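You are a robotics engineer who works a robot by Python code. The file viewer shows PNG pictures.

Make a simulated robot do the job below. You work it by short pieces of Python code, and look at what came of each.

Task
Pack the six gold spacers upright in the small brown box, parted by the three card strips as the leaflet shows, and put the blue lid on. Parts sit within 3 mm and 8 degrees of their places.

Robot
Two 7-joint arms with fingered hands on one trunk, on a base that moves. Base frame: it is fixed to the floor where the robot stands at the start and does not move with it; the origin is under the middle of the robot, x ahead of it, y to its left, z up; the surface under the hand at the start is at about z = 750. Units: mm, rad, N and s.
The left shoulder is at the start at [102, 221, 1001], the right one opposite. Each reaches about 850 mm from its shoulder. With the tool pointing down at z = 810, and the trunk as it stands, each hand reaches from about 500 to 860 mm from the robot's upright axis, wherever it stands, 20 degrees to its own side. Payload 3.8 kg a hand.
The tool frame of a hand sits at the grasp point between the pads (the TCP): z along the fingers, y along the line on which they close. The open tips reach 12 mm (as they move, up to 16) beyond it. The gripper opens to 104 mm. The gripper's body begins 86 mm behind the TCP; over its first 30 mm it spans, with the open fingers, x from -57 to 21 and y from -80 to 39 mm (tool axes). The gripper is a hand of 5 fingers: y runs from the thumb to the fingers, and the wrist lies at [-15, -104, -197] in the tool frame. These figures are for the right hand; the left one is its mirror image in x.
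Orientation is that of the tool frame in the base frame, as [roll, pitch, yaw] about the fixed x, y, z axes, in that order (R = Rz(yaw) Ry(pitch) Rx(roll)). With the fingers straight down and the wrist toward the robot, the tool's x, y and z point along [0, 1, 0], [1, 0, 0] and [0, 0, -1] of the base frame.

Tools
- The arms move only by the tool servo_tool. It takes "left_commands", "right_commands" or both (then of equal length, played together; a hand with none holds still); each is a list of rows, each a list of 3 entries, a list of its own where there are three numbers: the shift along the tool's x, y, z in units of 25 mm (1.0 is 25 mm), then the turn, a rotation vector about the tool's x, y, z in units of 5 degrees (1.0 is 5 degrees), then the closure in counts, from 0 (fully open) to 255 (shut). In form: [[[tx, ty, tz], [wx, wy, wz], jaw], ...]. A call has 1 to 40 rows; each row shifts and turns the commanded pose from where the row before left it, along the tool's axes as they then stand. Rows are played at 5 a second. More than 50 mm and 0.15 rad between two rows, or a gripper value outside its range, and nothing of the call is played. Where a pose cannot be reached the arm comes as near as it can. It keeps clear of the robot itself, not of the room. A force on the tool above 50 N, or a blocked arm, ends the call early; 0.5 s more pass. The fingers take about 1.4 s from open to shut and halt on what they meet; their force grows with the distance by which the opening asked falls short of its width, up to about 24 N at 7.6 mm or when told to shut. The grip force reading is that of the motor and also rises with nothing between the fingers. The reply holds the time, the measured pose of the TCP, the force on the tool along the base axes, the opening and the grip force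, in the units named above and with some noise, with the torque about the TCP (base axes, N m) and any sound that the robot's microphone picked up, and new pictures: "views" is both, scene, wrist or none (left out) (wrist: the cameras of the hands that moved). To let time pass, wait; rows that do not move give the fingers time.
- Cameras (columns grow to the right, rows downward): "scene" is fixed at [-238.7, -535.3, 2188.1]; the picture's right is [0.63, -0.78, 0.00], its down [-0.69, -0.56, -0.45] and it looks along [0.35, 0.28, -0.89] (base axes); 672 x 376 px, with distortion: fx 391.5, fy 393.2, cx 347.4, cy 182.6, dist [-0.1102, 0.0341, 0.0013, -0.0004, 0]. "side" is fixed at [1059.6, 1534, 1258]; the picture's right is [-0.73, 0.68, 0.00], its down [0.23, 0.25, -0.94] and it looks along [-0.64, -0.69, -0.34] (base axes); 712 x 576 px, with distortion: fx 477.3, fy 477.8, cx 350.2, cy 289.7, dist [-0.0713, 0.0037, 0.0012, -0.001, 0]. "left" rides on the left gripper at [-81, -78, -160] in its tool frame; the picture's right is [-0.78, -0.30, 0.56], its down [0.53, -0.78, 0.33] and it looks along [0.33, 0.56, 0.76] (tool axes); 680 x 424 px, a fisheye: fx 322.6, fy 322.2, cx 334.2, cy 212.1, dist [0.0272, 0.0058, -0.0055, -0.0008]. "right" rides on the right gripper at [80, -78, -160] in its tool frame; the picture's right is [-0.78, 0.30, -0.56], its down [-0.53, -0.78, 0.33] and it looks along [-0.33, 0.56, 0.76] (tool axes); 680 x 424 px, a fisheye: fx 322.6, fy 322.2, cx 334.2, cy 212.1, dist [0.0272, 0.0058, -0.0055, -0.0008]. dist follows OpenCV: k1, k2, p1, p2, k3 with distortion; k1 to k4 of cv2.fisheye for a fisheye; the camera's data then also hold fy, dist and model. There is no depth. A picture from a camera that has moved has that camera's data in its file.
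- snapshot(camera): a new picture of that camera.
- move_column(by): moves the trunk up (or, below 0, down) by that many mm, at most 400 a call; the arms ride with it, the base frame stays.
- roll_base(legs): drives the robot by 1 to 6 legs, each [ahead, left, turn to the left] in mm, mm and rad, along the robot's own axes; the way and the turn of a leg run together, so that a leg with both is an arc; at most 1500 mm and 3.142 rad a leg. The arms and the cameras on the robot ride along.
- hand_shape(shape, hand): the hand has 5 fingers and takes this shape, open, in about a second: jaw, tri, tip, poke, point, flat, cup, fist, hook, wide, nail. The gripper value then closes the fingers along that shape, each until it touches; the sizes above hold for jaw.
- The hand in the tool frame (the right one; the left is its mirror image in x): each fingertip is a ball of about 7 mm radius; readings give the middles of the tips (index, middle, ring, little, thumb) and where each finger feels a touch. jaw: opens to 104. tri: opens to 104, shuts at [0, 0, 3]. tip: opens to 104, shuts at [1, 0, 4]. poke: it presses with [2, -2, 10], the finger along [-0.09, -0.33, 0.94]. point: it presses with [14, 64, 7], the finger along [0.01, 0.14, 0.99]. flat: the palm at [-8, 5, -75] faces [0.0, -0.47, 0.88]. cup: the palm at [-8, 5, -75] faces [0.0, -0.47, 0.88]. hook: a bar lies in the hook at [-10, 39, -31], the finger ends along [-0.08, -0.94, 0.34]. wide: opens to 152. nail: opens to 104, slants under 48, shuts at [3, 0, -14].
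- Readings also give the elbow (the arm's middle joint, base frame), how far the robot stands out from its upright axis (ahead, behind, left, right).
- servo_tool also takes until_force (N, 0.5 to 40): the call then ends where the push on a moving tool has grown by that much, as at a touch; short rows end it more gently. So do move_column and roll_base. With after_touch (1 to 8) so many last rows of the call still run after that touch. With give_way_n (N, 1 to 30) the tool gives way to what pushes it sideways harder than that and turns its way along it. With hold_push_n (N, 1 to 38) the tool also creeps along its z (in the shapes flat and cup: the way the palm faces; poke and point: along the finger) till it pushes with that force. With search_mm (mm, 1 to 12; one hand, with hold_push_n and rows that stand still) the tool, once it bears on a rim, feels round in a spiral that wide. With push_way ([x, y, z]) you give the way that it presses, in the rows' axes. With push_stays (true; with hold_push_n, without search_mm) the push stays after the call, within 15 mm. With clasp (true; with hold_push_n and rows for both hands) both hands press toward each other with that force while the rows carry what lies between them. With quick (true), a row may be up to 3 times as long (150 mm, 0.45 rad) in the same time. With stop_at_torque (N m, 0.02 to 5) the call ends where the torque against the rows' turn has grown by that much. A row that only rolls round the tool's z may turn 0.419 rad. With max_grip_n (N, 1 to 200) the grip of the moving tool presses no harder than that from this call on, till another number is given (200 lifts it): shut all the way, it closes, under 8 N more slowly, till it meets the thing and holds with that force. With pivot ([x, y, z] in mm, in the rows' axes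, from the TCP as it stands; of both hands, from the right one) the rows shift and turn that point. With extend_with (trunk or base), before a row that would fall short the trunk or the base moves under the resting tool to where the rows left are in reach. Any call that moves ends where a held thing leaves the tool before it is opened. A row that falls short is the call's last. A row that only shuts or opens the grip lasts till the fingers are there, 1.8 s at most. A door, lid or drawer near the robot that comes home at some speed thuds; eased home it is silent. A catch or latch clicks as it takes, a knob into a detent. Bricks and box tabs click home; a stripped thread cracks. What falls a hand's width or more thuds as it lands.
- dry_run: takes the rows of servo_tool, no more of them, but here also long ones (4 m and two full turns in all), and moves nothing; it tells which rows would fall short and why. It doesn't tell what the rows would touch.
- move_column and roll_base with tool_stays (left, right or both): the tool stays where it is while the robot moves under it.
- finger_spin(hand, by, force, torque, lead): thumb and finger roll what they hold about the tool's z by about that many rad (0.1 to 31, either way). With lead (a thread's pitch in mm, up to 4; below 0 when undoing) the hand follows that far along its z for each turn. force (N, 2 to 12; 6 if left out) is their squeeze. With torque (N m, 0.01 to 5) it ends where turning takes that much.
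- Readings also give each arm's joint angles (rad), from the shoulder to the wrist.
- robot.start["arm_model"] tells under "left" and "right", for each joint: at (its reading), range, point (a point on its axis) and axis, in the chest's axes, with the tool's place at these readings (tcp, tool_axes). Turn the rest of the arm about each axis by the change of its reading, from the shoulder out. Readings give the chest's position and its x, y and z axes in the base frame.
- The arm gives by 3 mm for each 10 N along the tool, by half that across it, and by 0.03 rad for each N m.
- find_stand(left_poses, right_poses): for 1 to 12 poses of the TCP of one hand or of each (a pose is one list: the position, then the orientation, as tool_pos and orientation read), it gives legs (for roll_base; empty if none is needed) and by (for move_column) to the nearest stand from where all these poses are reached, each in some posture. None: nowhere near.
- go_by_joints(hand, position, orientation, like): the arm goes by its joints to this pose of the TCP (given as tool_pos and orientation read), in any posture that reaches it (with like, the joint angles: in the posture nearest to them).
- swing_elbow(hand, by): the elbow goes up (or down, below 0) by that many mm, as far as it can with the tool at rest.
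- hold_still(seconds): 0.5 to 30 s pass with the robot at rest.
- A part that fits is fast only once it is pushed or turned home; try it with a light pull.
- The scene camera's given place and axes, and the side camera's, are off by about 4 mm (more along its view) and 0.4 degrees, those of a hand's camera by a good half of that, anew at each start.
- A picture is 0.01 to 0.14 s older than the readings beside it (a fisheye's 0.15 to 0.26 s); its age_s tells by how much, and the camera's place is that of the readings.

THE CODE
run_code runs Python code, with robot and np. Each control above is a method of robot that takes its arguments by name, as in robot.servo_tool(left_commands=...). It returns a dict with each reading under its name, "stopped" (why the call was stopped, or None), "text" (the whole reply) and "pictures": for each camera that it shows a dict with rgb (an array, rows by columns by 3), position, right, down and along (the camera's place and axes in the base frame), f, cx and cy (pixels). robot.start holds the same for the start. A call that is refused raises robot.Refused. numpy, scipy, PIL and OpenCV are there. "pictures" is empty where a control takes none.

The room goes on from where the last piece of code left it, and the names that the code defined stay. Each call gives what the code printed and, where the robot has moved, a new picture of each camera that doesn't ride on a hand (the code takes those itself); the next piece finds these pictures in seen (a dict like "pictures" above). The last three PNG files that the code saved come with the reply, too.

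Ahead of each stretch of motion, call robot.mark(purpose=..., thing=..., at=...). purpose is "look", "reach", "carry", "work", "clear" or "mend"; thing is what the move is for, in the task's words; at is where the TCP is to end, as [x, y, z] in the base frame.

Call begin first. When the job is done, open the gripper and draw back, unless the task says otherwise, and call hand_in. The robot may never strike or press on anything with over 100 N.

Request:
begin()

```text
The code runs in /workdir/runs/start0.
t: 0.0
left_tool_pos: [494.9, -51.5, 1010.0]
left_orientation: [3.14, -0.001, 1.57]
left_ft_force: [-0.7, -0.2, 0.1]
left_ft_torque: [0.0, -0.02, 0.02]
left_gripper_width: 103.6
left_grip_force: 0.2
left_shape: jaw
left_fingertips: [[-5.4, 58.2, 3.3], [10.8, 58.6, 4.4], [28.5, 60.1, -0.8], [43.3, 56.3, -18.4], [-0.1, -58.7, 2.5]]
left_joint angles: [2.016, 0.192, -1.068, 1.775, 1.089, -2.011, 1.339]
left_elbow: [391.8, 252.9, 1053.6]
right_tool_pos: [342.1, -497.7, 1019.4]
right_orientation: [-3.141, 0.0, 1.572]
right_ft_force: [1.1, -0.3, -0.2]
right_ft_torque: [0.01, -0.01, -0.01]
right_gripper_width: 103.6
right_grip_force: 0.0
right_shape: jaw
right_fingertips: [[5.3, 57.9, 2.8], [-11.2, 59.3, 4.4], [-28.5, 58.5, 0.0], [-43.4, 56.8, -18.8], [0.8, -58.9, 2.6]]
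right_joint angles: [0.0, 1.208, 1.401, 1.995, 1.543, -2.011, 0.073]
right_elbow: [80.0, -503.9, 927.7]
trunk travel left (down, up): [-100.0, 356.0]
robot x, y, heading: [2.1, 0.7, -0.002]
stands out: [570.0, 320.0, 315.0, 560.0]
chest position: [64.7, 0.4, 1012.1]
chest axes: [[0.9459, 0.0, -0.3245], [0.0, 1.0, 0.0001], [0.3245, -0.0001, 0.9459]]
at 0 s; pictures: scene, side
```

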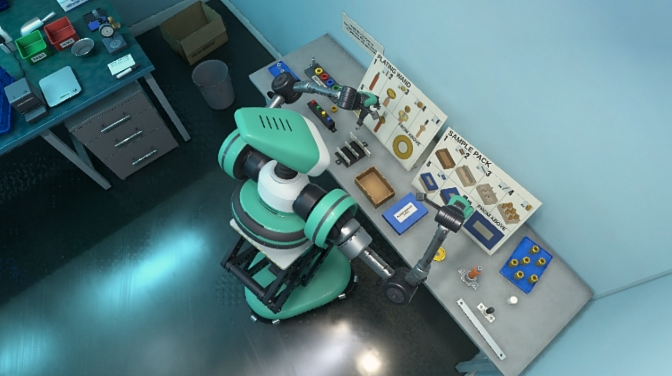

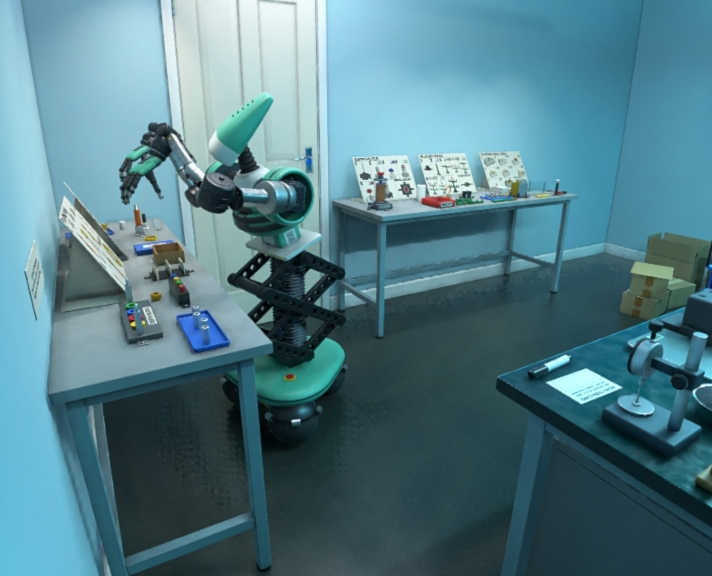

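```python
import cv2, os
from PIL import Image
print(robot.start.keys())
P={}
for c in ['scene','side','left','right']:
    r=robot.snapshot(camera=c)
    P[c]=r['pictures'][c]
    print(c,{k:v for k,v in P[c].items() if k!='rgb'})
def save(rgb,name,box=None,s=1):
    a=rgb if box is None else rgb[box[1]:box[3],box[0]:box[2]]
    if s!=1: a=cv2.resize(a,None,fx=s,fy=s,interpolation=cv2.INTER_CUBIC)
    Image.fromarray(a).save(name)
save(P['scene']['rgb'],'a.png',(310,100,590,376),4)
save(P['left']['rgb'],'b.png',None,2)
save(P['right']['rgb'],'c.png',None,2)
print(robot.start['arm_model'])
```

```text
dict_keys(['stopped', 'text', 't', 'left_tool_pos', 'left_orientation', 'left_ft_force', 'left_ft_torque', 'left_gripper_width', 'left_grip_force', 'left_shape', 'left_fingertips', 'left_joint angles', 'left_elbow', 'right_tool_pos', 'right_orientation', 'right_ft_force', 'right_ft_torque', 'right_gripper_width', 'right_grip_force', 'right_shape', 'right_fingertips', 'right_joint angles', 'right_elbow', 'trunk travel left (down, up)', 'robot x, y, heading', 'stands out', 'chest position', 'chest axes', 'pictures', 'arm_model'])
scene {'position': array([-238.7, -535.3, 2188.1]), 'right': array([ 0.6276, -0.7785,  0.    ]), 'down': array([-0.6943, -0.5597, -0.4525]), 'along': array([ 0.3522,  0.284 , -0.8918]), 'f': 391.5, 'cx': 347.4, 'cy': 182.6, 'fy': 393.2, 'dist': array([-0.1102,  0.0341,  0.0013, -0.0004,  0.    ]), 'model': 'radial', 'age_s': 0.046}
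side {'position': array([1059.6, 1534. , 1258. ]), 'right': array([-0.7295,  0.684 ,  0.    ]), 'down': array([ 0.2346,  0.2502, -0.9393]), 'along': array([-0.6425, -0.6852, -0.343 ]), 'f': 477.3, 'cx': 350.2, 'cy': 289.7, 'fy': 477.8, 'dist': array([-0.0713,  0.0037,  0.0012, -0.001 ,  0.    ]), 'model': 'radial', 'age_s': 0.024}
left {'position': array([ 416. , -131.6, 1169.6]), 'right': array([-0.2964, -0.7757, -0.5572]), 'down': array([-0.7766,  0.5353, -0.3321]), 'along': array([ 0.5559,  0.3343, -0.7611]), 'f': 322.6, 'cx': 334.2, 'cy': 212.1, 'fy': 322.2, 'dist': array([ 0.0272,  0.0058, -0.0055, -0.0008]), 'model': 'fisheye', 'age_s': 0.231}
right {'position': array([ 263. , -418.3, 1179.8]), 'right': array([ 0.2962, -0.7755,  0.5574]), 'down': array([-0.7767, -0.5353, -0.3319]), 'along': array([ 0.5558, -0.3346, -0.761 ]), 'f': 322.6, 'cx': 334.2, 'cy': 212.1, 'fy': 322.2, 'dist': array([ 0.0272,  0.0058, -0.0055, -0.0008]), 'model': 'fisheye', 'age_s': 0.217}
{'left': {'at': [2.01551, 0.19268, -1.06762, 1.77535, 1.08891, -2.0101, 1.33814], 'range': [[-1.15192, 2.96706], [-0.40143, 2.56563], [-2.56563, 2.56563], [0.03491, 2.51327], [-2.86234, 2.86234], [-2.00713, 2.00713], [-3.00197, 3.00197]], 'point': [[39.6, 152.2, 0.2], [39.6, 221.2, 0.1], [117.3, 238.0, 37.2], [296.7, 251.7, 138.5], [297.3, 159.7, 197.0], [244.9, -36.8, 288.7], [290.5, -36.8, 257.8]], 'axis': [[0.0, -1.0, 0.0001], [-0.4305, 0.0001, 0.9026], [-0.8859, -0.1915, -0.4225], [0.4604, -0.4734, -0.751], [0.235, 0.8808, -0.4111], [-0.5451, -0.2307, -0.806], [-0.8283, -0.0003, 0.5603]], 'slides': [False, False, False, False, False, False, False], 'tcp': [407.7, -51.7, 135.9], 'tool_axes': [[-0.0004, 1.0, -0.0001], [0.9459, 0.0004, 0.3243], [0.3243, 0.0001, -0.9459]]}, 'right': {'at': [-0.00017, 1.20847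, 1.40167, 1.99491, 1.54217, -2.0101, 0.07348], 'range': [[-1.15192, 2.96706], [-0.40143, 2.56563], [-2.56563, 2.56563], [0.03491, 2.51327], [-2.86234, 2.86234], [-2.00713, 2.00713], [-3.00197, 3.00197]], 'point': [[39.6, -151.9, 0.2], [39.6, -221.0, 0.2], [39.6, -302.9, -30.8], [44.6, -504.4, -76.0], [62.7, -526.9, 29.1], [96.9, -512.1, 249.0], [142.5, -512.1, 218.2]], 'axis': [[0.0, -1.0, 0.0001], [-1.0, 0.0, -0.0001], [0.0, -0.9351, -0.3544], [-0.9857, -0.0596, 0.1573], [0.1533, 0.0664, 0.9859], [0.0411, -0.9973, 0.0608], [0.8284, 0.0, -0.5601]], 'slides': [False, False, False, False, False, False, False], 'tcp': [259.7, -497.1, 96.3], 'tool_axes': [[0.0, 1.0, 0.0], [0.9459, 0.0, 0.3245], [0.3245, 0.0, -0.9459]]}}
at 0 s; pictures: a.png, b.png, c.png
```

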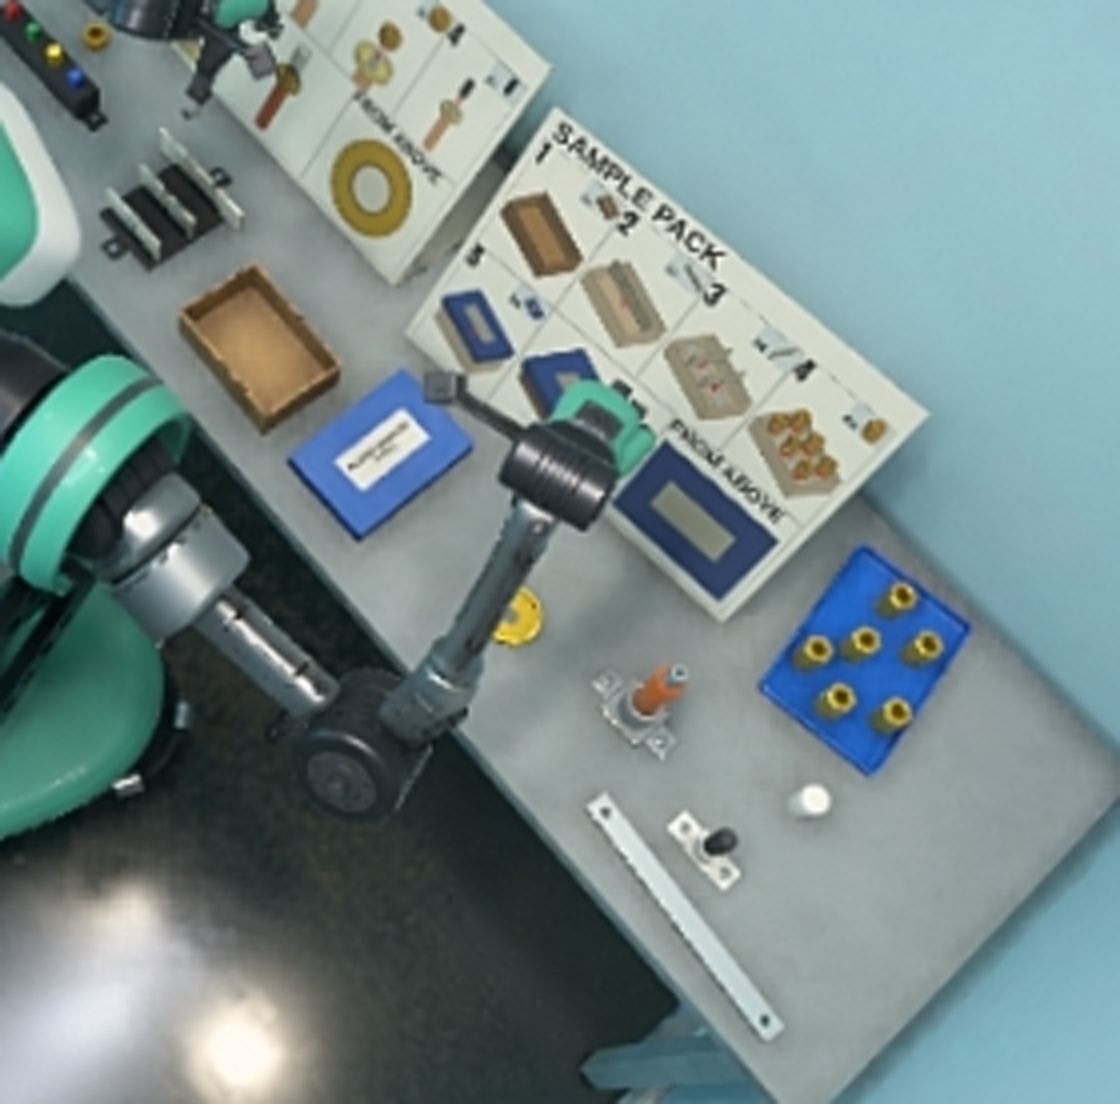

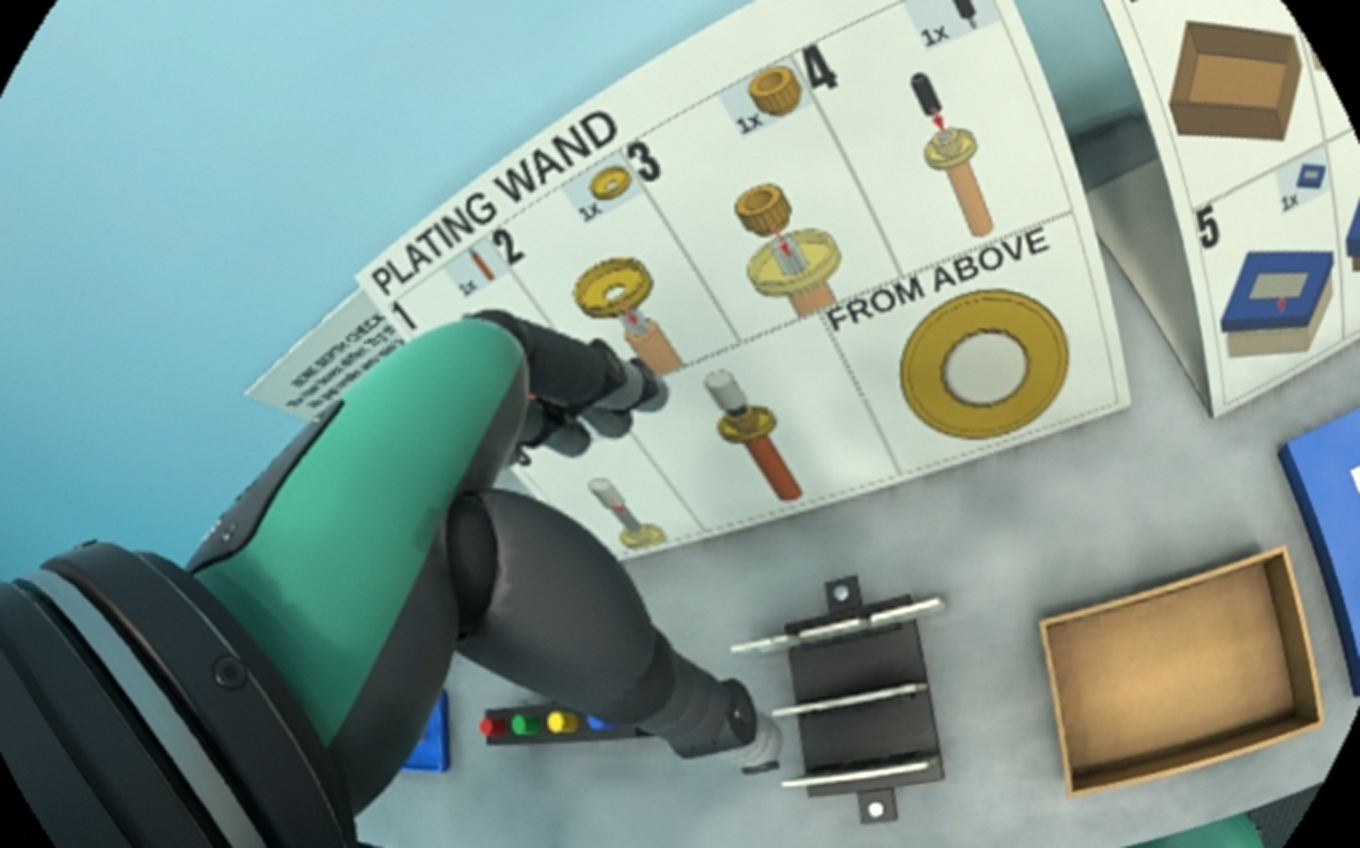

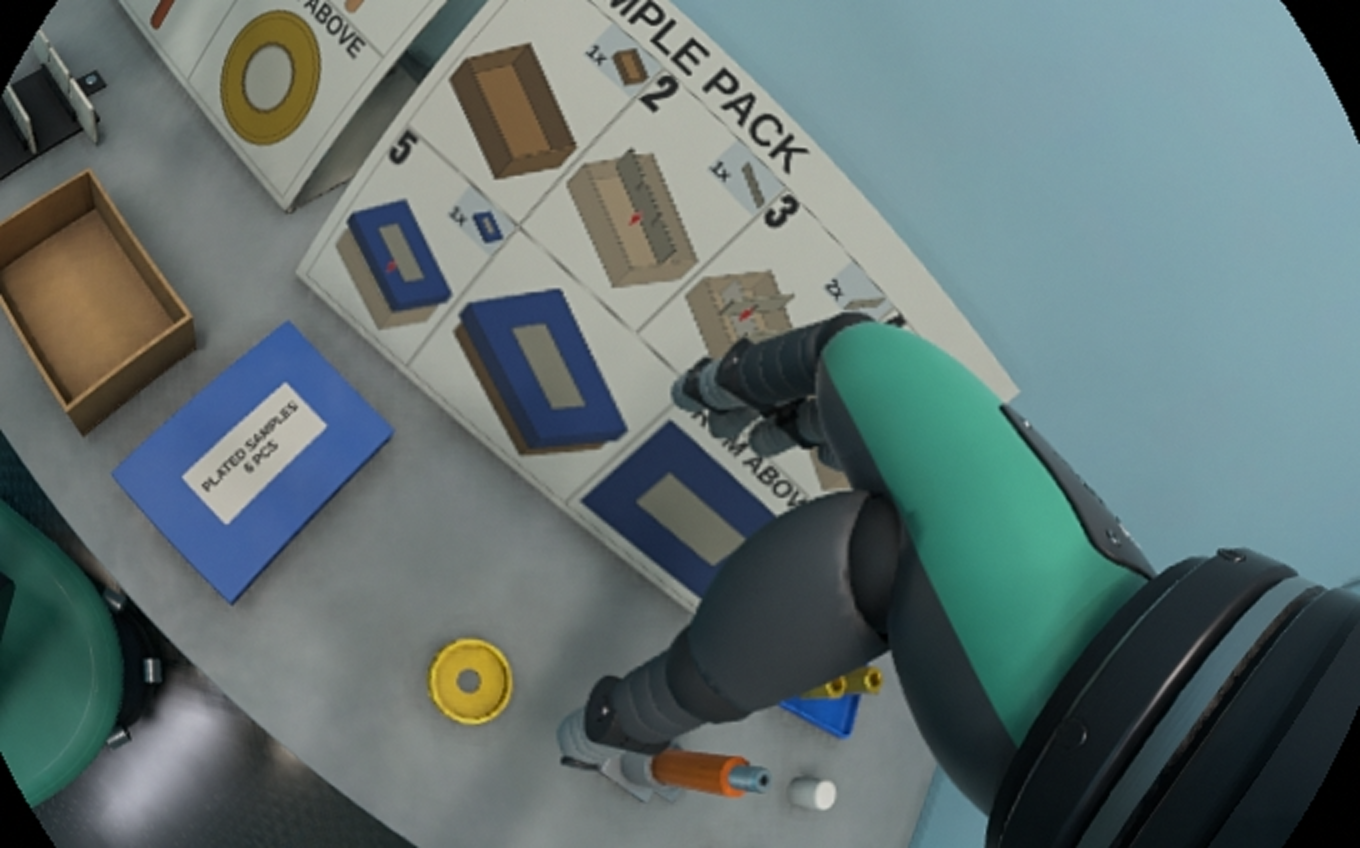

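```python
from scipy.spatial.transform import Rotation as Rot
def Rcam(p): return np.array([p['right'],p['down'],p['along']],float)
def proj(p,X):
    X=np.asarray(X,float); sh=X.shape[:-1]; X=X.reshape(-1,3)
    c=(X-p['position'])@Rcam(p).T
    d=p['dist']
    if p['model']=='fisheye':
        r=np.hypot(c[:,0],c[:,1]); th=np.arctan2(r,c[:,2])
        thd=th*(1+d[0]*th**2+d[1]*th**4+d[2]*th**6+d[3]*th**8)
        s=thd/np.maximum(r,1e-9)
        u=c[:,0]*s; v=c[:,1]*s
    else:
        x=c[:,0]/c[:,2]; y=c[:,1]/c[:,2]; r2=x*x+y*y
        k=1+d[0]*r2+d[1]*r2**2+d[4]*r2**3
        u=x*k+2*d[2]*x*y+d[3]*(r2+2*x*x); v=y*k+d[2]*(r2+2*y*y)+2*d[3]*x*y
    return np.stack([u*p['f']+p['cx'],v*p['fy']+p['cy']],-1).reshape(sh+(2,))
def ray(p,uv):
    u=(uv[0]-p['cx'])/p['f']; v=(uv[1]-p['cy'])/p['fy']; d=p['dist']
    if p['model']=='fisheye':
        thd=np.hypot(u,v); th=thd
        for i in range(30):
            th=thd/(1+d[0]*th**2+d[1]*th**4+d[2]*th**6+d[3]*th**8)
        c=np.array([u/max(thd,1e-9)*np.sin(th),v/max(thd,1e-9)*np.sin(th),np.cos(th)])
    else:
        x,y=u,v
        for i in range(30):
            r2=x*x+y*y;k=1+d[0]*r2+d[1]*r2**2+d[4]*r2**3
            x=(u-(2*d[2]*x*y+d[3]*(r2+2*x*x)))/k; y=(v-(d[2]*(r2+2*y*y)+2*d[3]*x*y))/k
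        c=np.array([x,y,1.]); c/=np.linalg.norm(c)
    w=c@Rcam(p); return w/np.linalg.norm(w)
def onz(p,uv,z):
    d=ray(p,uv); o=np.array(p['position'],float); return o+d*(z-o[2])/d[2]
def tri(obs):
    A=np.zeros((3,3));b=np.zeros(3)
    for p,uv in obs:
        d=ray(p,uv);M=np.eye(3)-np.outer(d,d);A+=M;b+=M@p['position']
    X=np.linalg.solve(A,b)
    return X,[np.round(proj(p,X)-uv,1) for p,uv in obs]
def top(p,z,x0,x1,y0,y1,s=4,grid=20,name=None):
    # image: up = +x, left = +y
    xs=np.arange(x1,x0,-1/s); ys=np.arange(y1,y0,-1/s)
    X,Y=np.meshgrid(xs,ys,indexing='ij')
    uv=proj(p,np.stack([X,Y,np.full_like(X,z)],-1)).astype(np.float32)
    im=cv2.remap(p['rgb'],uv[...,0],uv[...,1],cv2.INTER_CUBIC).copy()
    if grid:
        for x in range(int(np.ceil(x0/grid)*grid),int(x1),grid):
            r=int((x1-x)*s); cv2.line(im,(0,r),(10,r),(255,0,0),1); cv2.putText(im,str(x),(12,r+4),0,0.4,(255,0,0),1)
            for y in range(int(np.ceil(y0/grid)*grid),int(y1),grid):
                cv2.circle(im,(int((y1-y)*s),r),1,(255,0,0),-1)
        for y in range(int(np.ceil(y0/grid)*grid),int(y1),grid):
            c=int((y1-y)*s); cv2.line(im,(c,0),(c,10),(255,0,0),1); cv2.putText(im,str(y),(c-14,22),0,0.4,(255,0,0),1)
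    if name: Image.fromarray(im).save(name)
    return im
top(P['scene'],750,250,750,-1100,200,1.3,50,'a.png')
top(P['left'],750,300,600,-400,50,3,20,'b.png')
top(P['right'],750,300,600,-550,-50,3,20,'c.png')
```

```text
at 0 s; pictures: a.png, b.png, c.png
```

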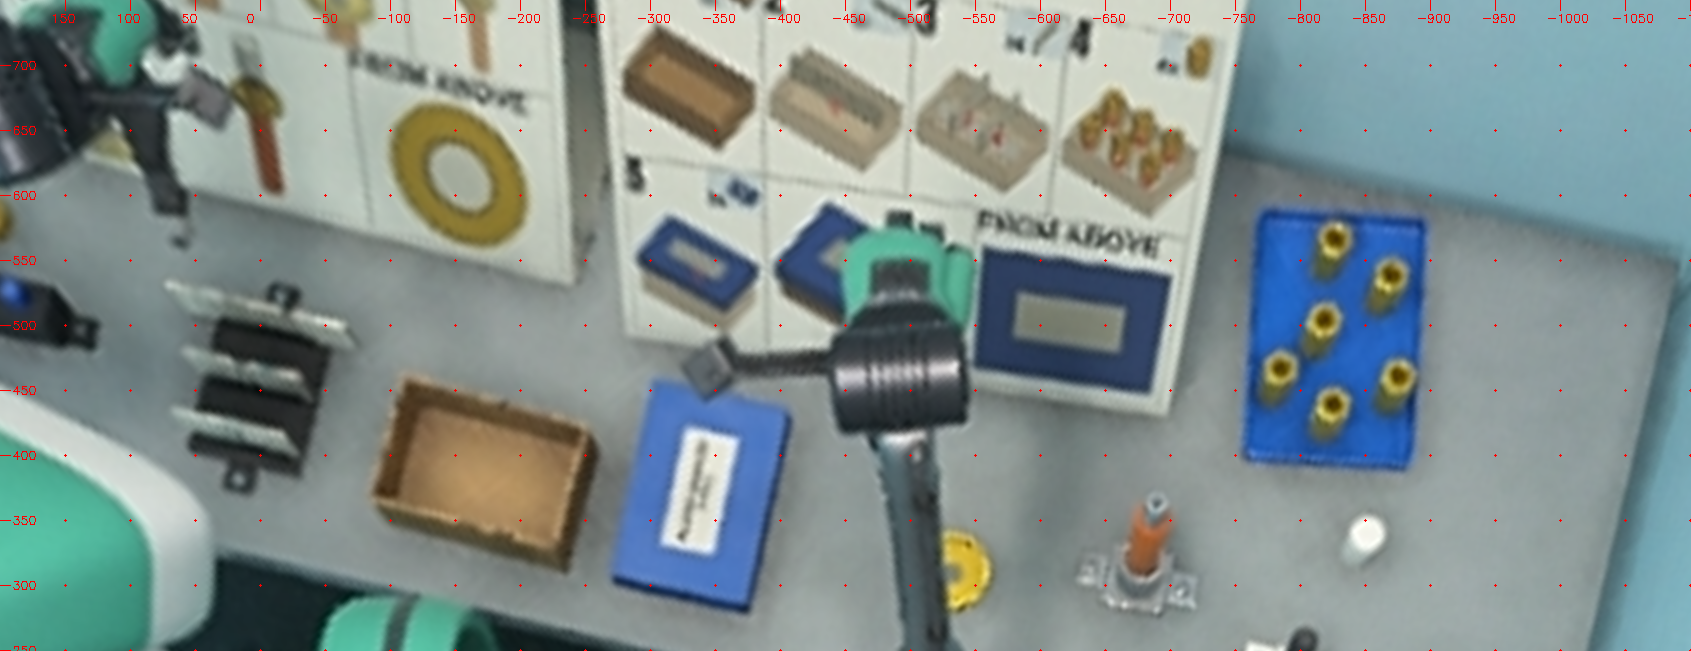

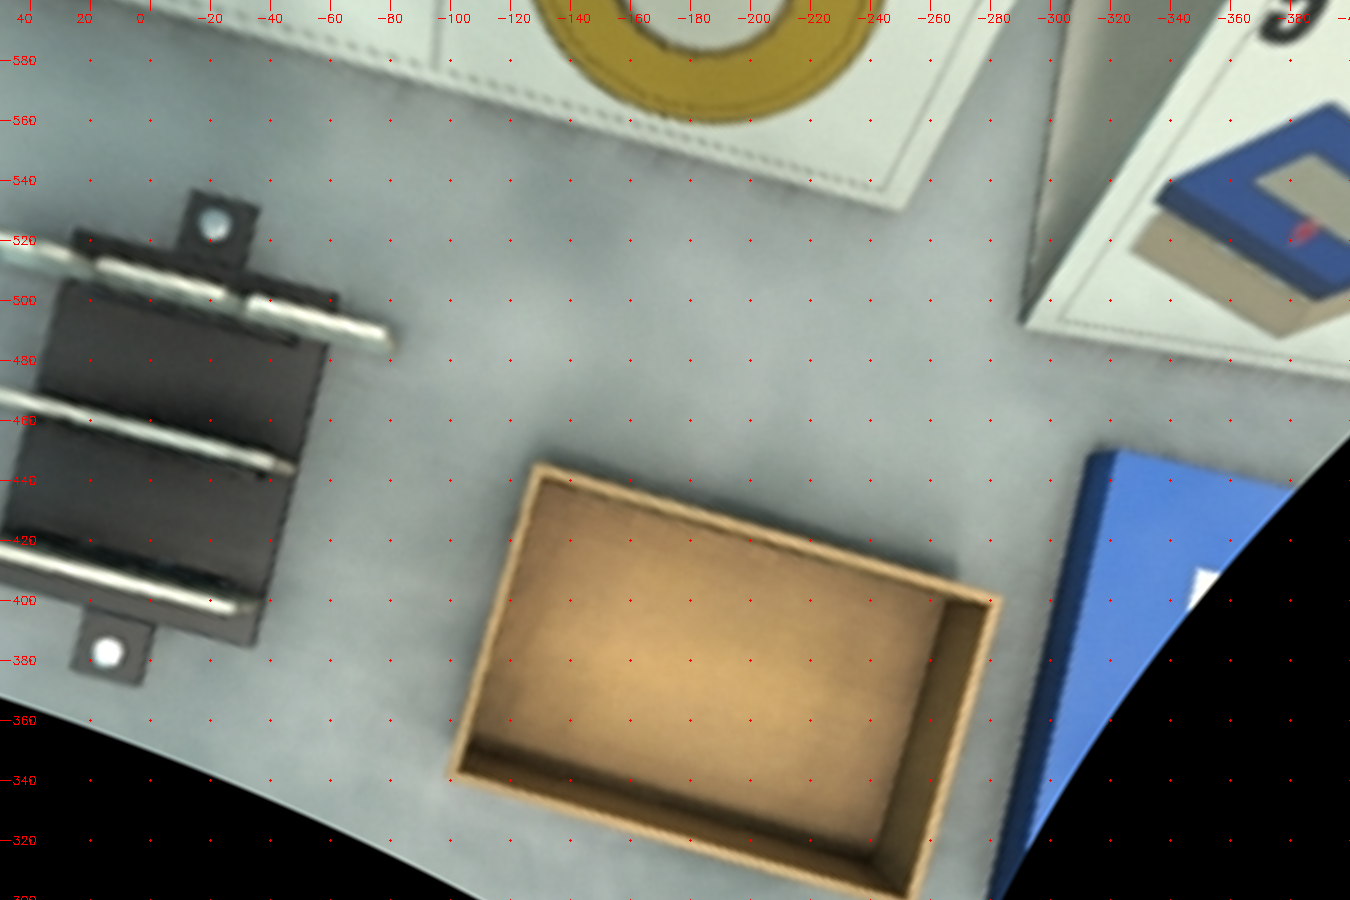

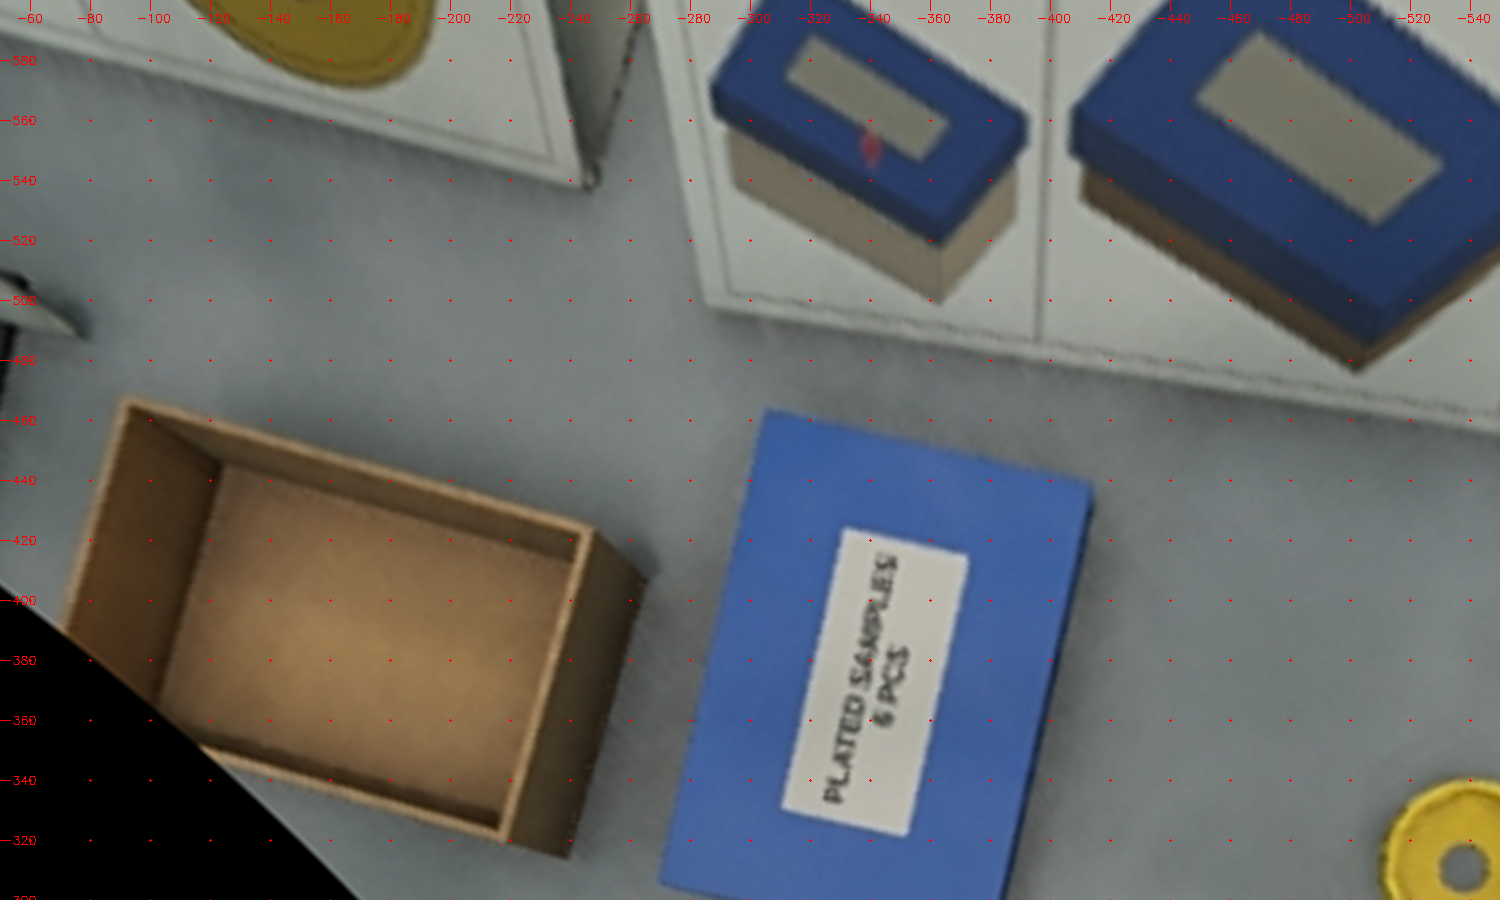

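```python
# average several snapshots for less grain
def snap(c,n=4):
    acc=[];
    for i in range(n):
        p=robot.snapshot(camera=c)['pictures'][c]; acc.append(p)
    q=dict(acc[-1]); q['rgb']=np.clip(np.mean([a['rgb'].astype(float) for a in acc],0)+.5,0,255).astype(np.uint8)
    for k in ['position','right','down','along']: q[k]=np.mean([a[k] for a in acc],0)
    return q
P0={c:snap(c,6) for c in ['scene','side','left','right']}
save(P0['right']['rgb'],'a.png',(260,40,460,200),7)
save(P0['side']['rgb'],'b.png',(90,190,250,350),8)
save(P0['left']['rgb'],'c.png',(350,270,500,420),8)
```

```text
at 0 s; pictures: a.png, b.png, c.png
```

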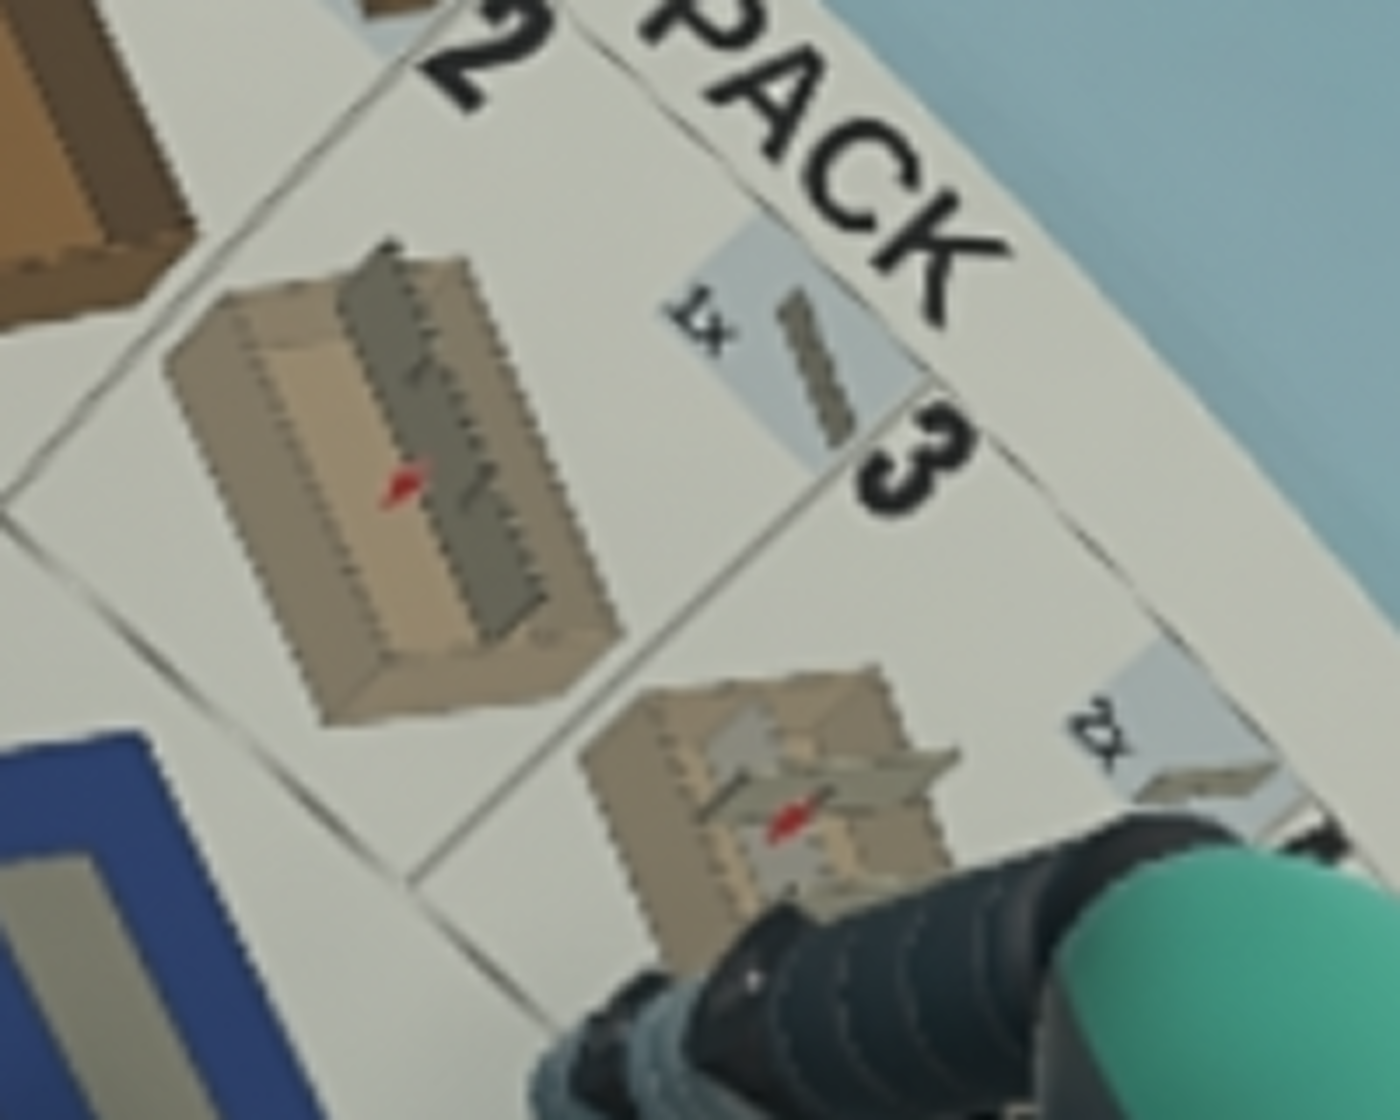

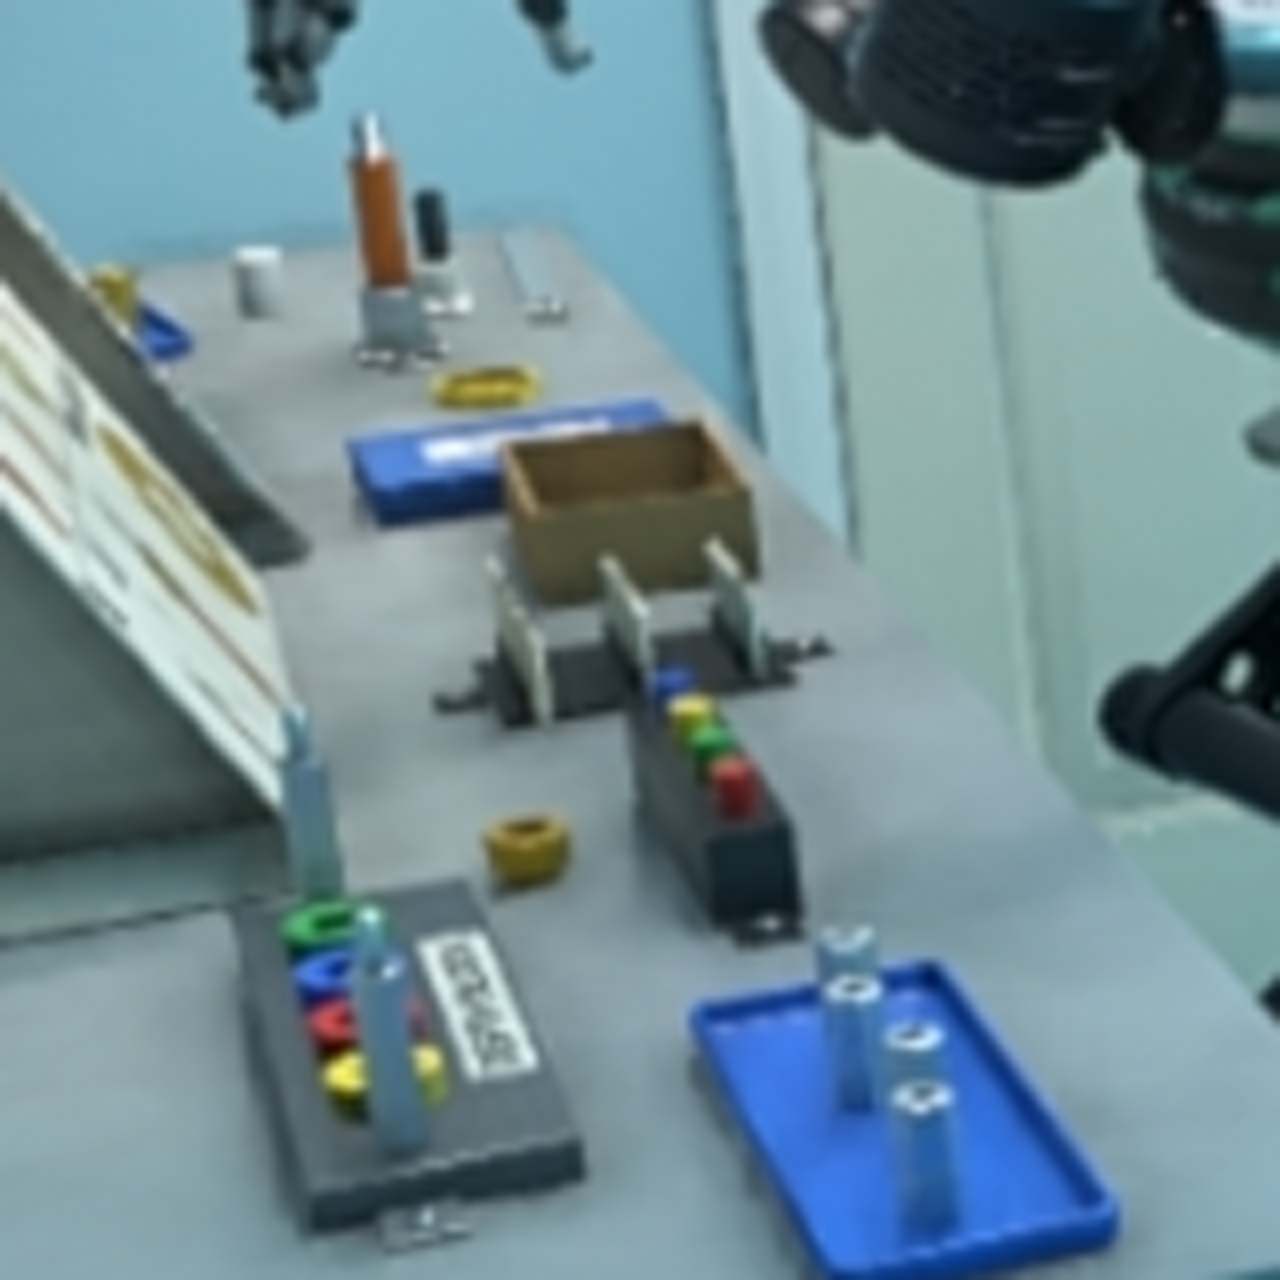

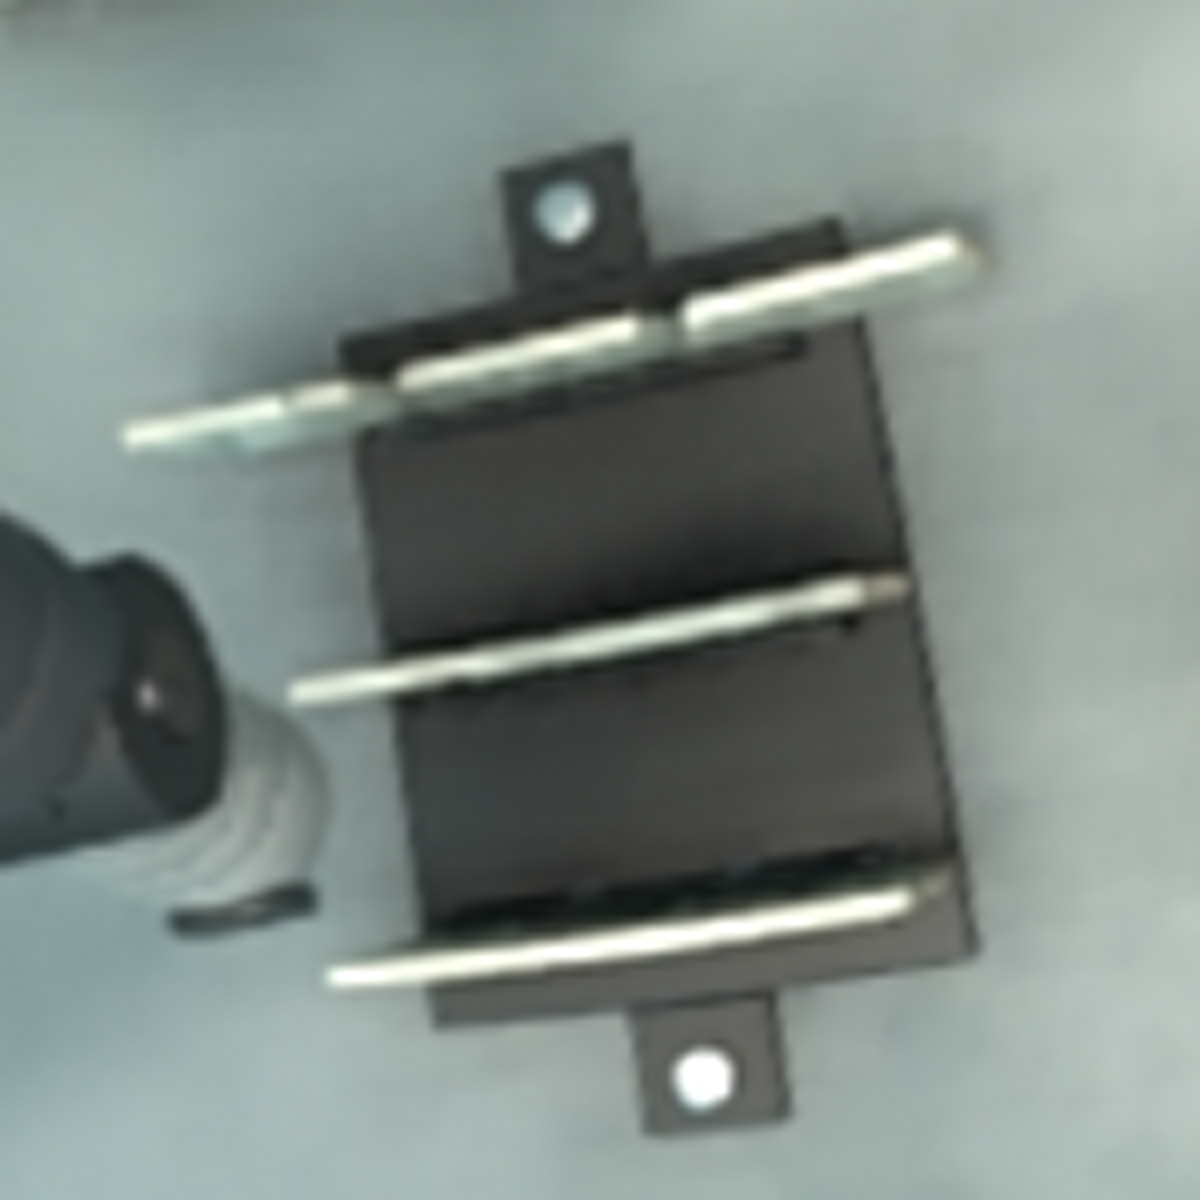

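```python
def crop(p,box,s,name=None,pts=None,lines=None,grid=10,gain=1.0):
    a=p['rgb'][box[1]:box[3],box[0]:box[2]]
    a=np.clip(a.astype(float)*gain,0,255).astype(np.uint8)
    a=cv2.resize(a,None,fx=s,fy=s,interpolation=cv2.INTER_CUBIC).copy()
    f=lambda uv:(int(round(((uv[0]-box[0]+.5)*s-.5)*16)),int(round(((uv[1]-box[1]+.5)*s-.5)*16)))
    if grid:
        for u in range(int(np.ceil(box[0]/grid)*grid),box[2],grid):
            x=f((u,0))[0]//16; cv2.line(a,(x,0),(x,8),(255,0,0),1); cv2.putText(a,str(u),(x-12,20),0,0.4,(255,0,0),1)
            for v in range(int(np.ceil(box[1]/grid)*grid),box[3],grid):
                cv2.circle(a,f((u,v)),16,(255,0,0),-1,shift=4)
        for v in range(int(np.ceil(box[1]/grid)*grid),box[3],grid):
            y=f((0,v))[1]//16; cv2.line(a,(0,y),(8,y),(255,0,0),1); cv2.putText(a,str(v),(10,y+4),0,0.4,(255,0,0),1)
    if pts is not None:
        for X in pts: cv2.circle(a,f(proj(p,X)),48,(255,0,255),1,cv2.LINE_AA,shift=4)
    if lines is not None:
        for A,B in lines:
            L=proj(p,np.linspace(A,B,12))
            for i in range(11): cv2.line(a,f(L[i]),f(L[i+1]),(255,0,255),1,cv2.LINE_AA,shift=4)
    if name: Image.fromarray(a).save(name)
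    return a
crop(P0['left'],(510,260,680,410),8,'a.png')
crop(P0['right'],(0,0,210,310),5,'b.png',gain=1.3)
crop(P0['scene'],(325,125,435,240),11,'c.png')
```

```text
at 0 s; pictures: a.png, b.png, c.png
```

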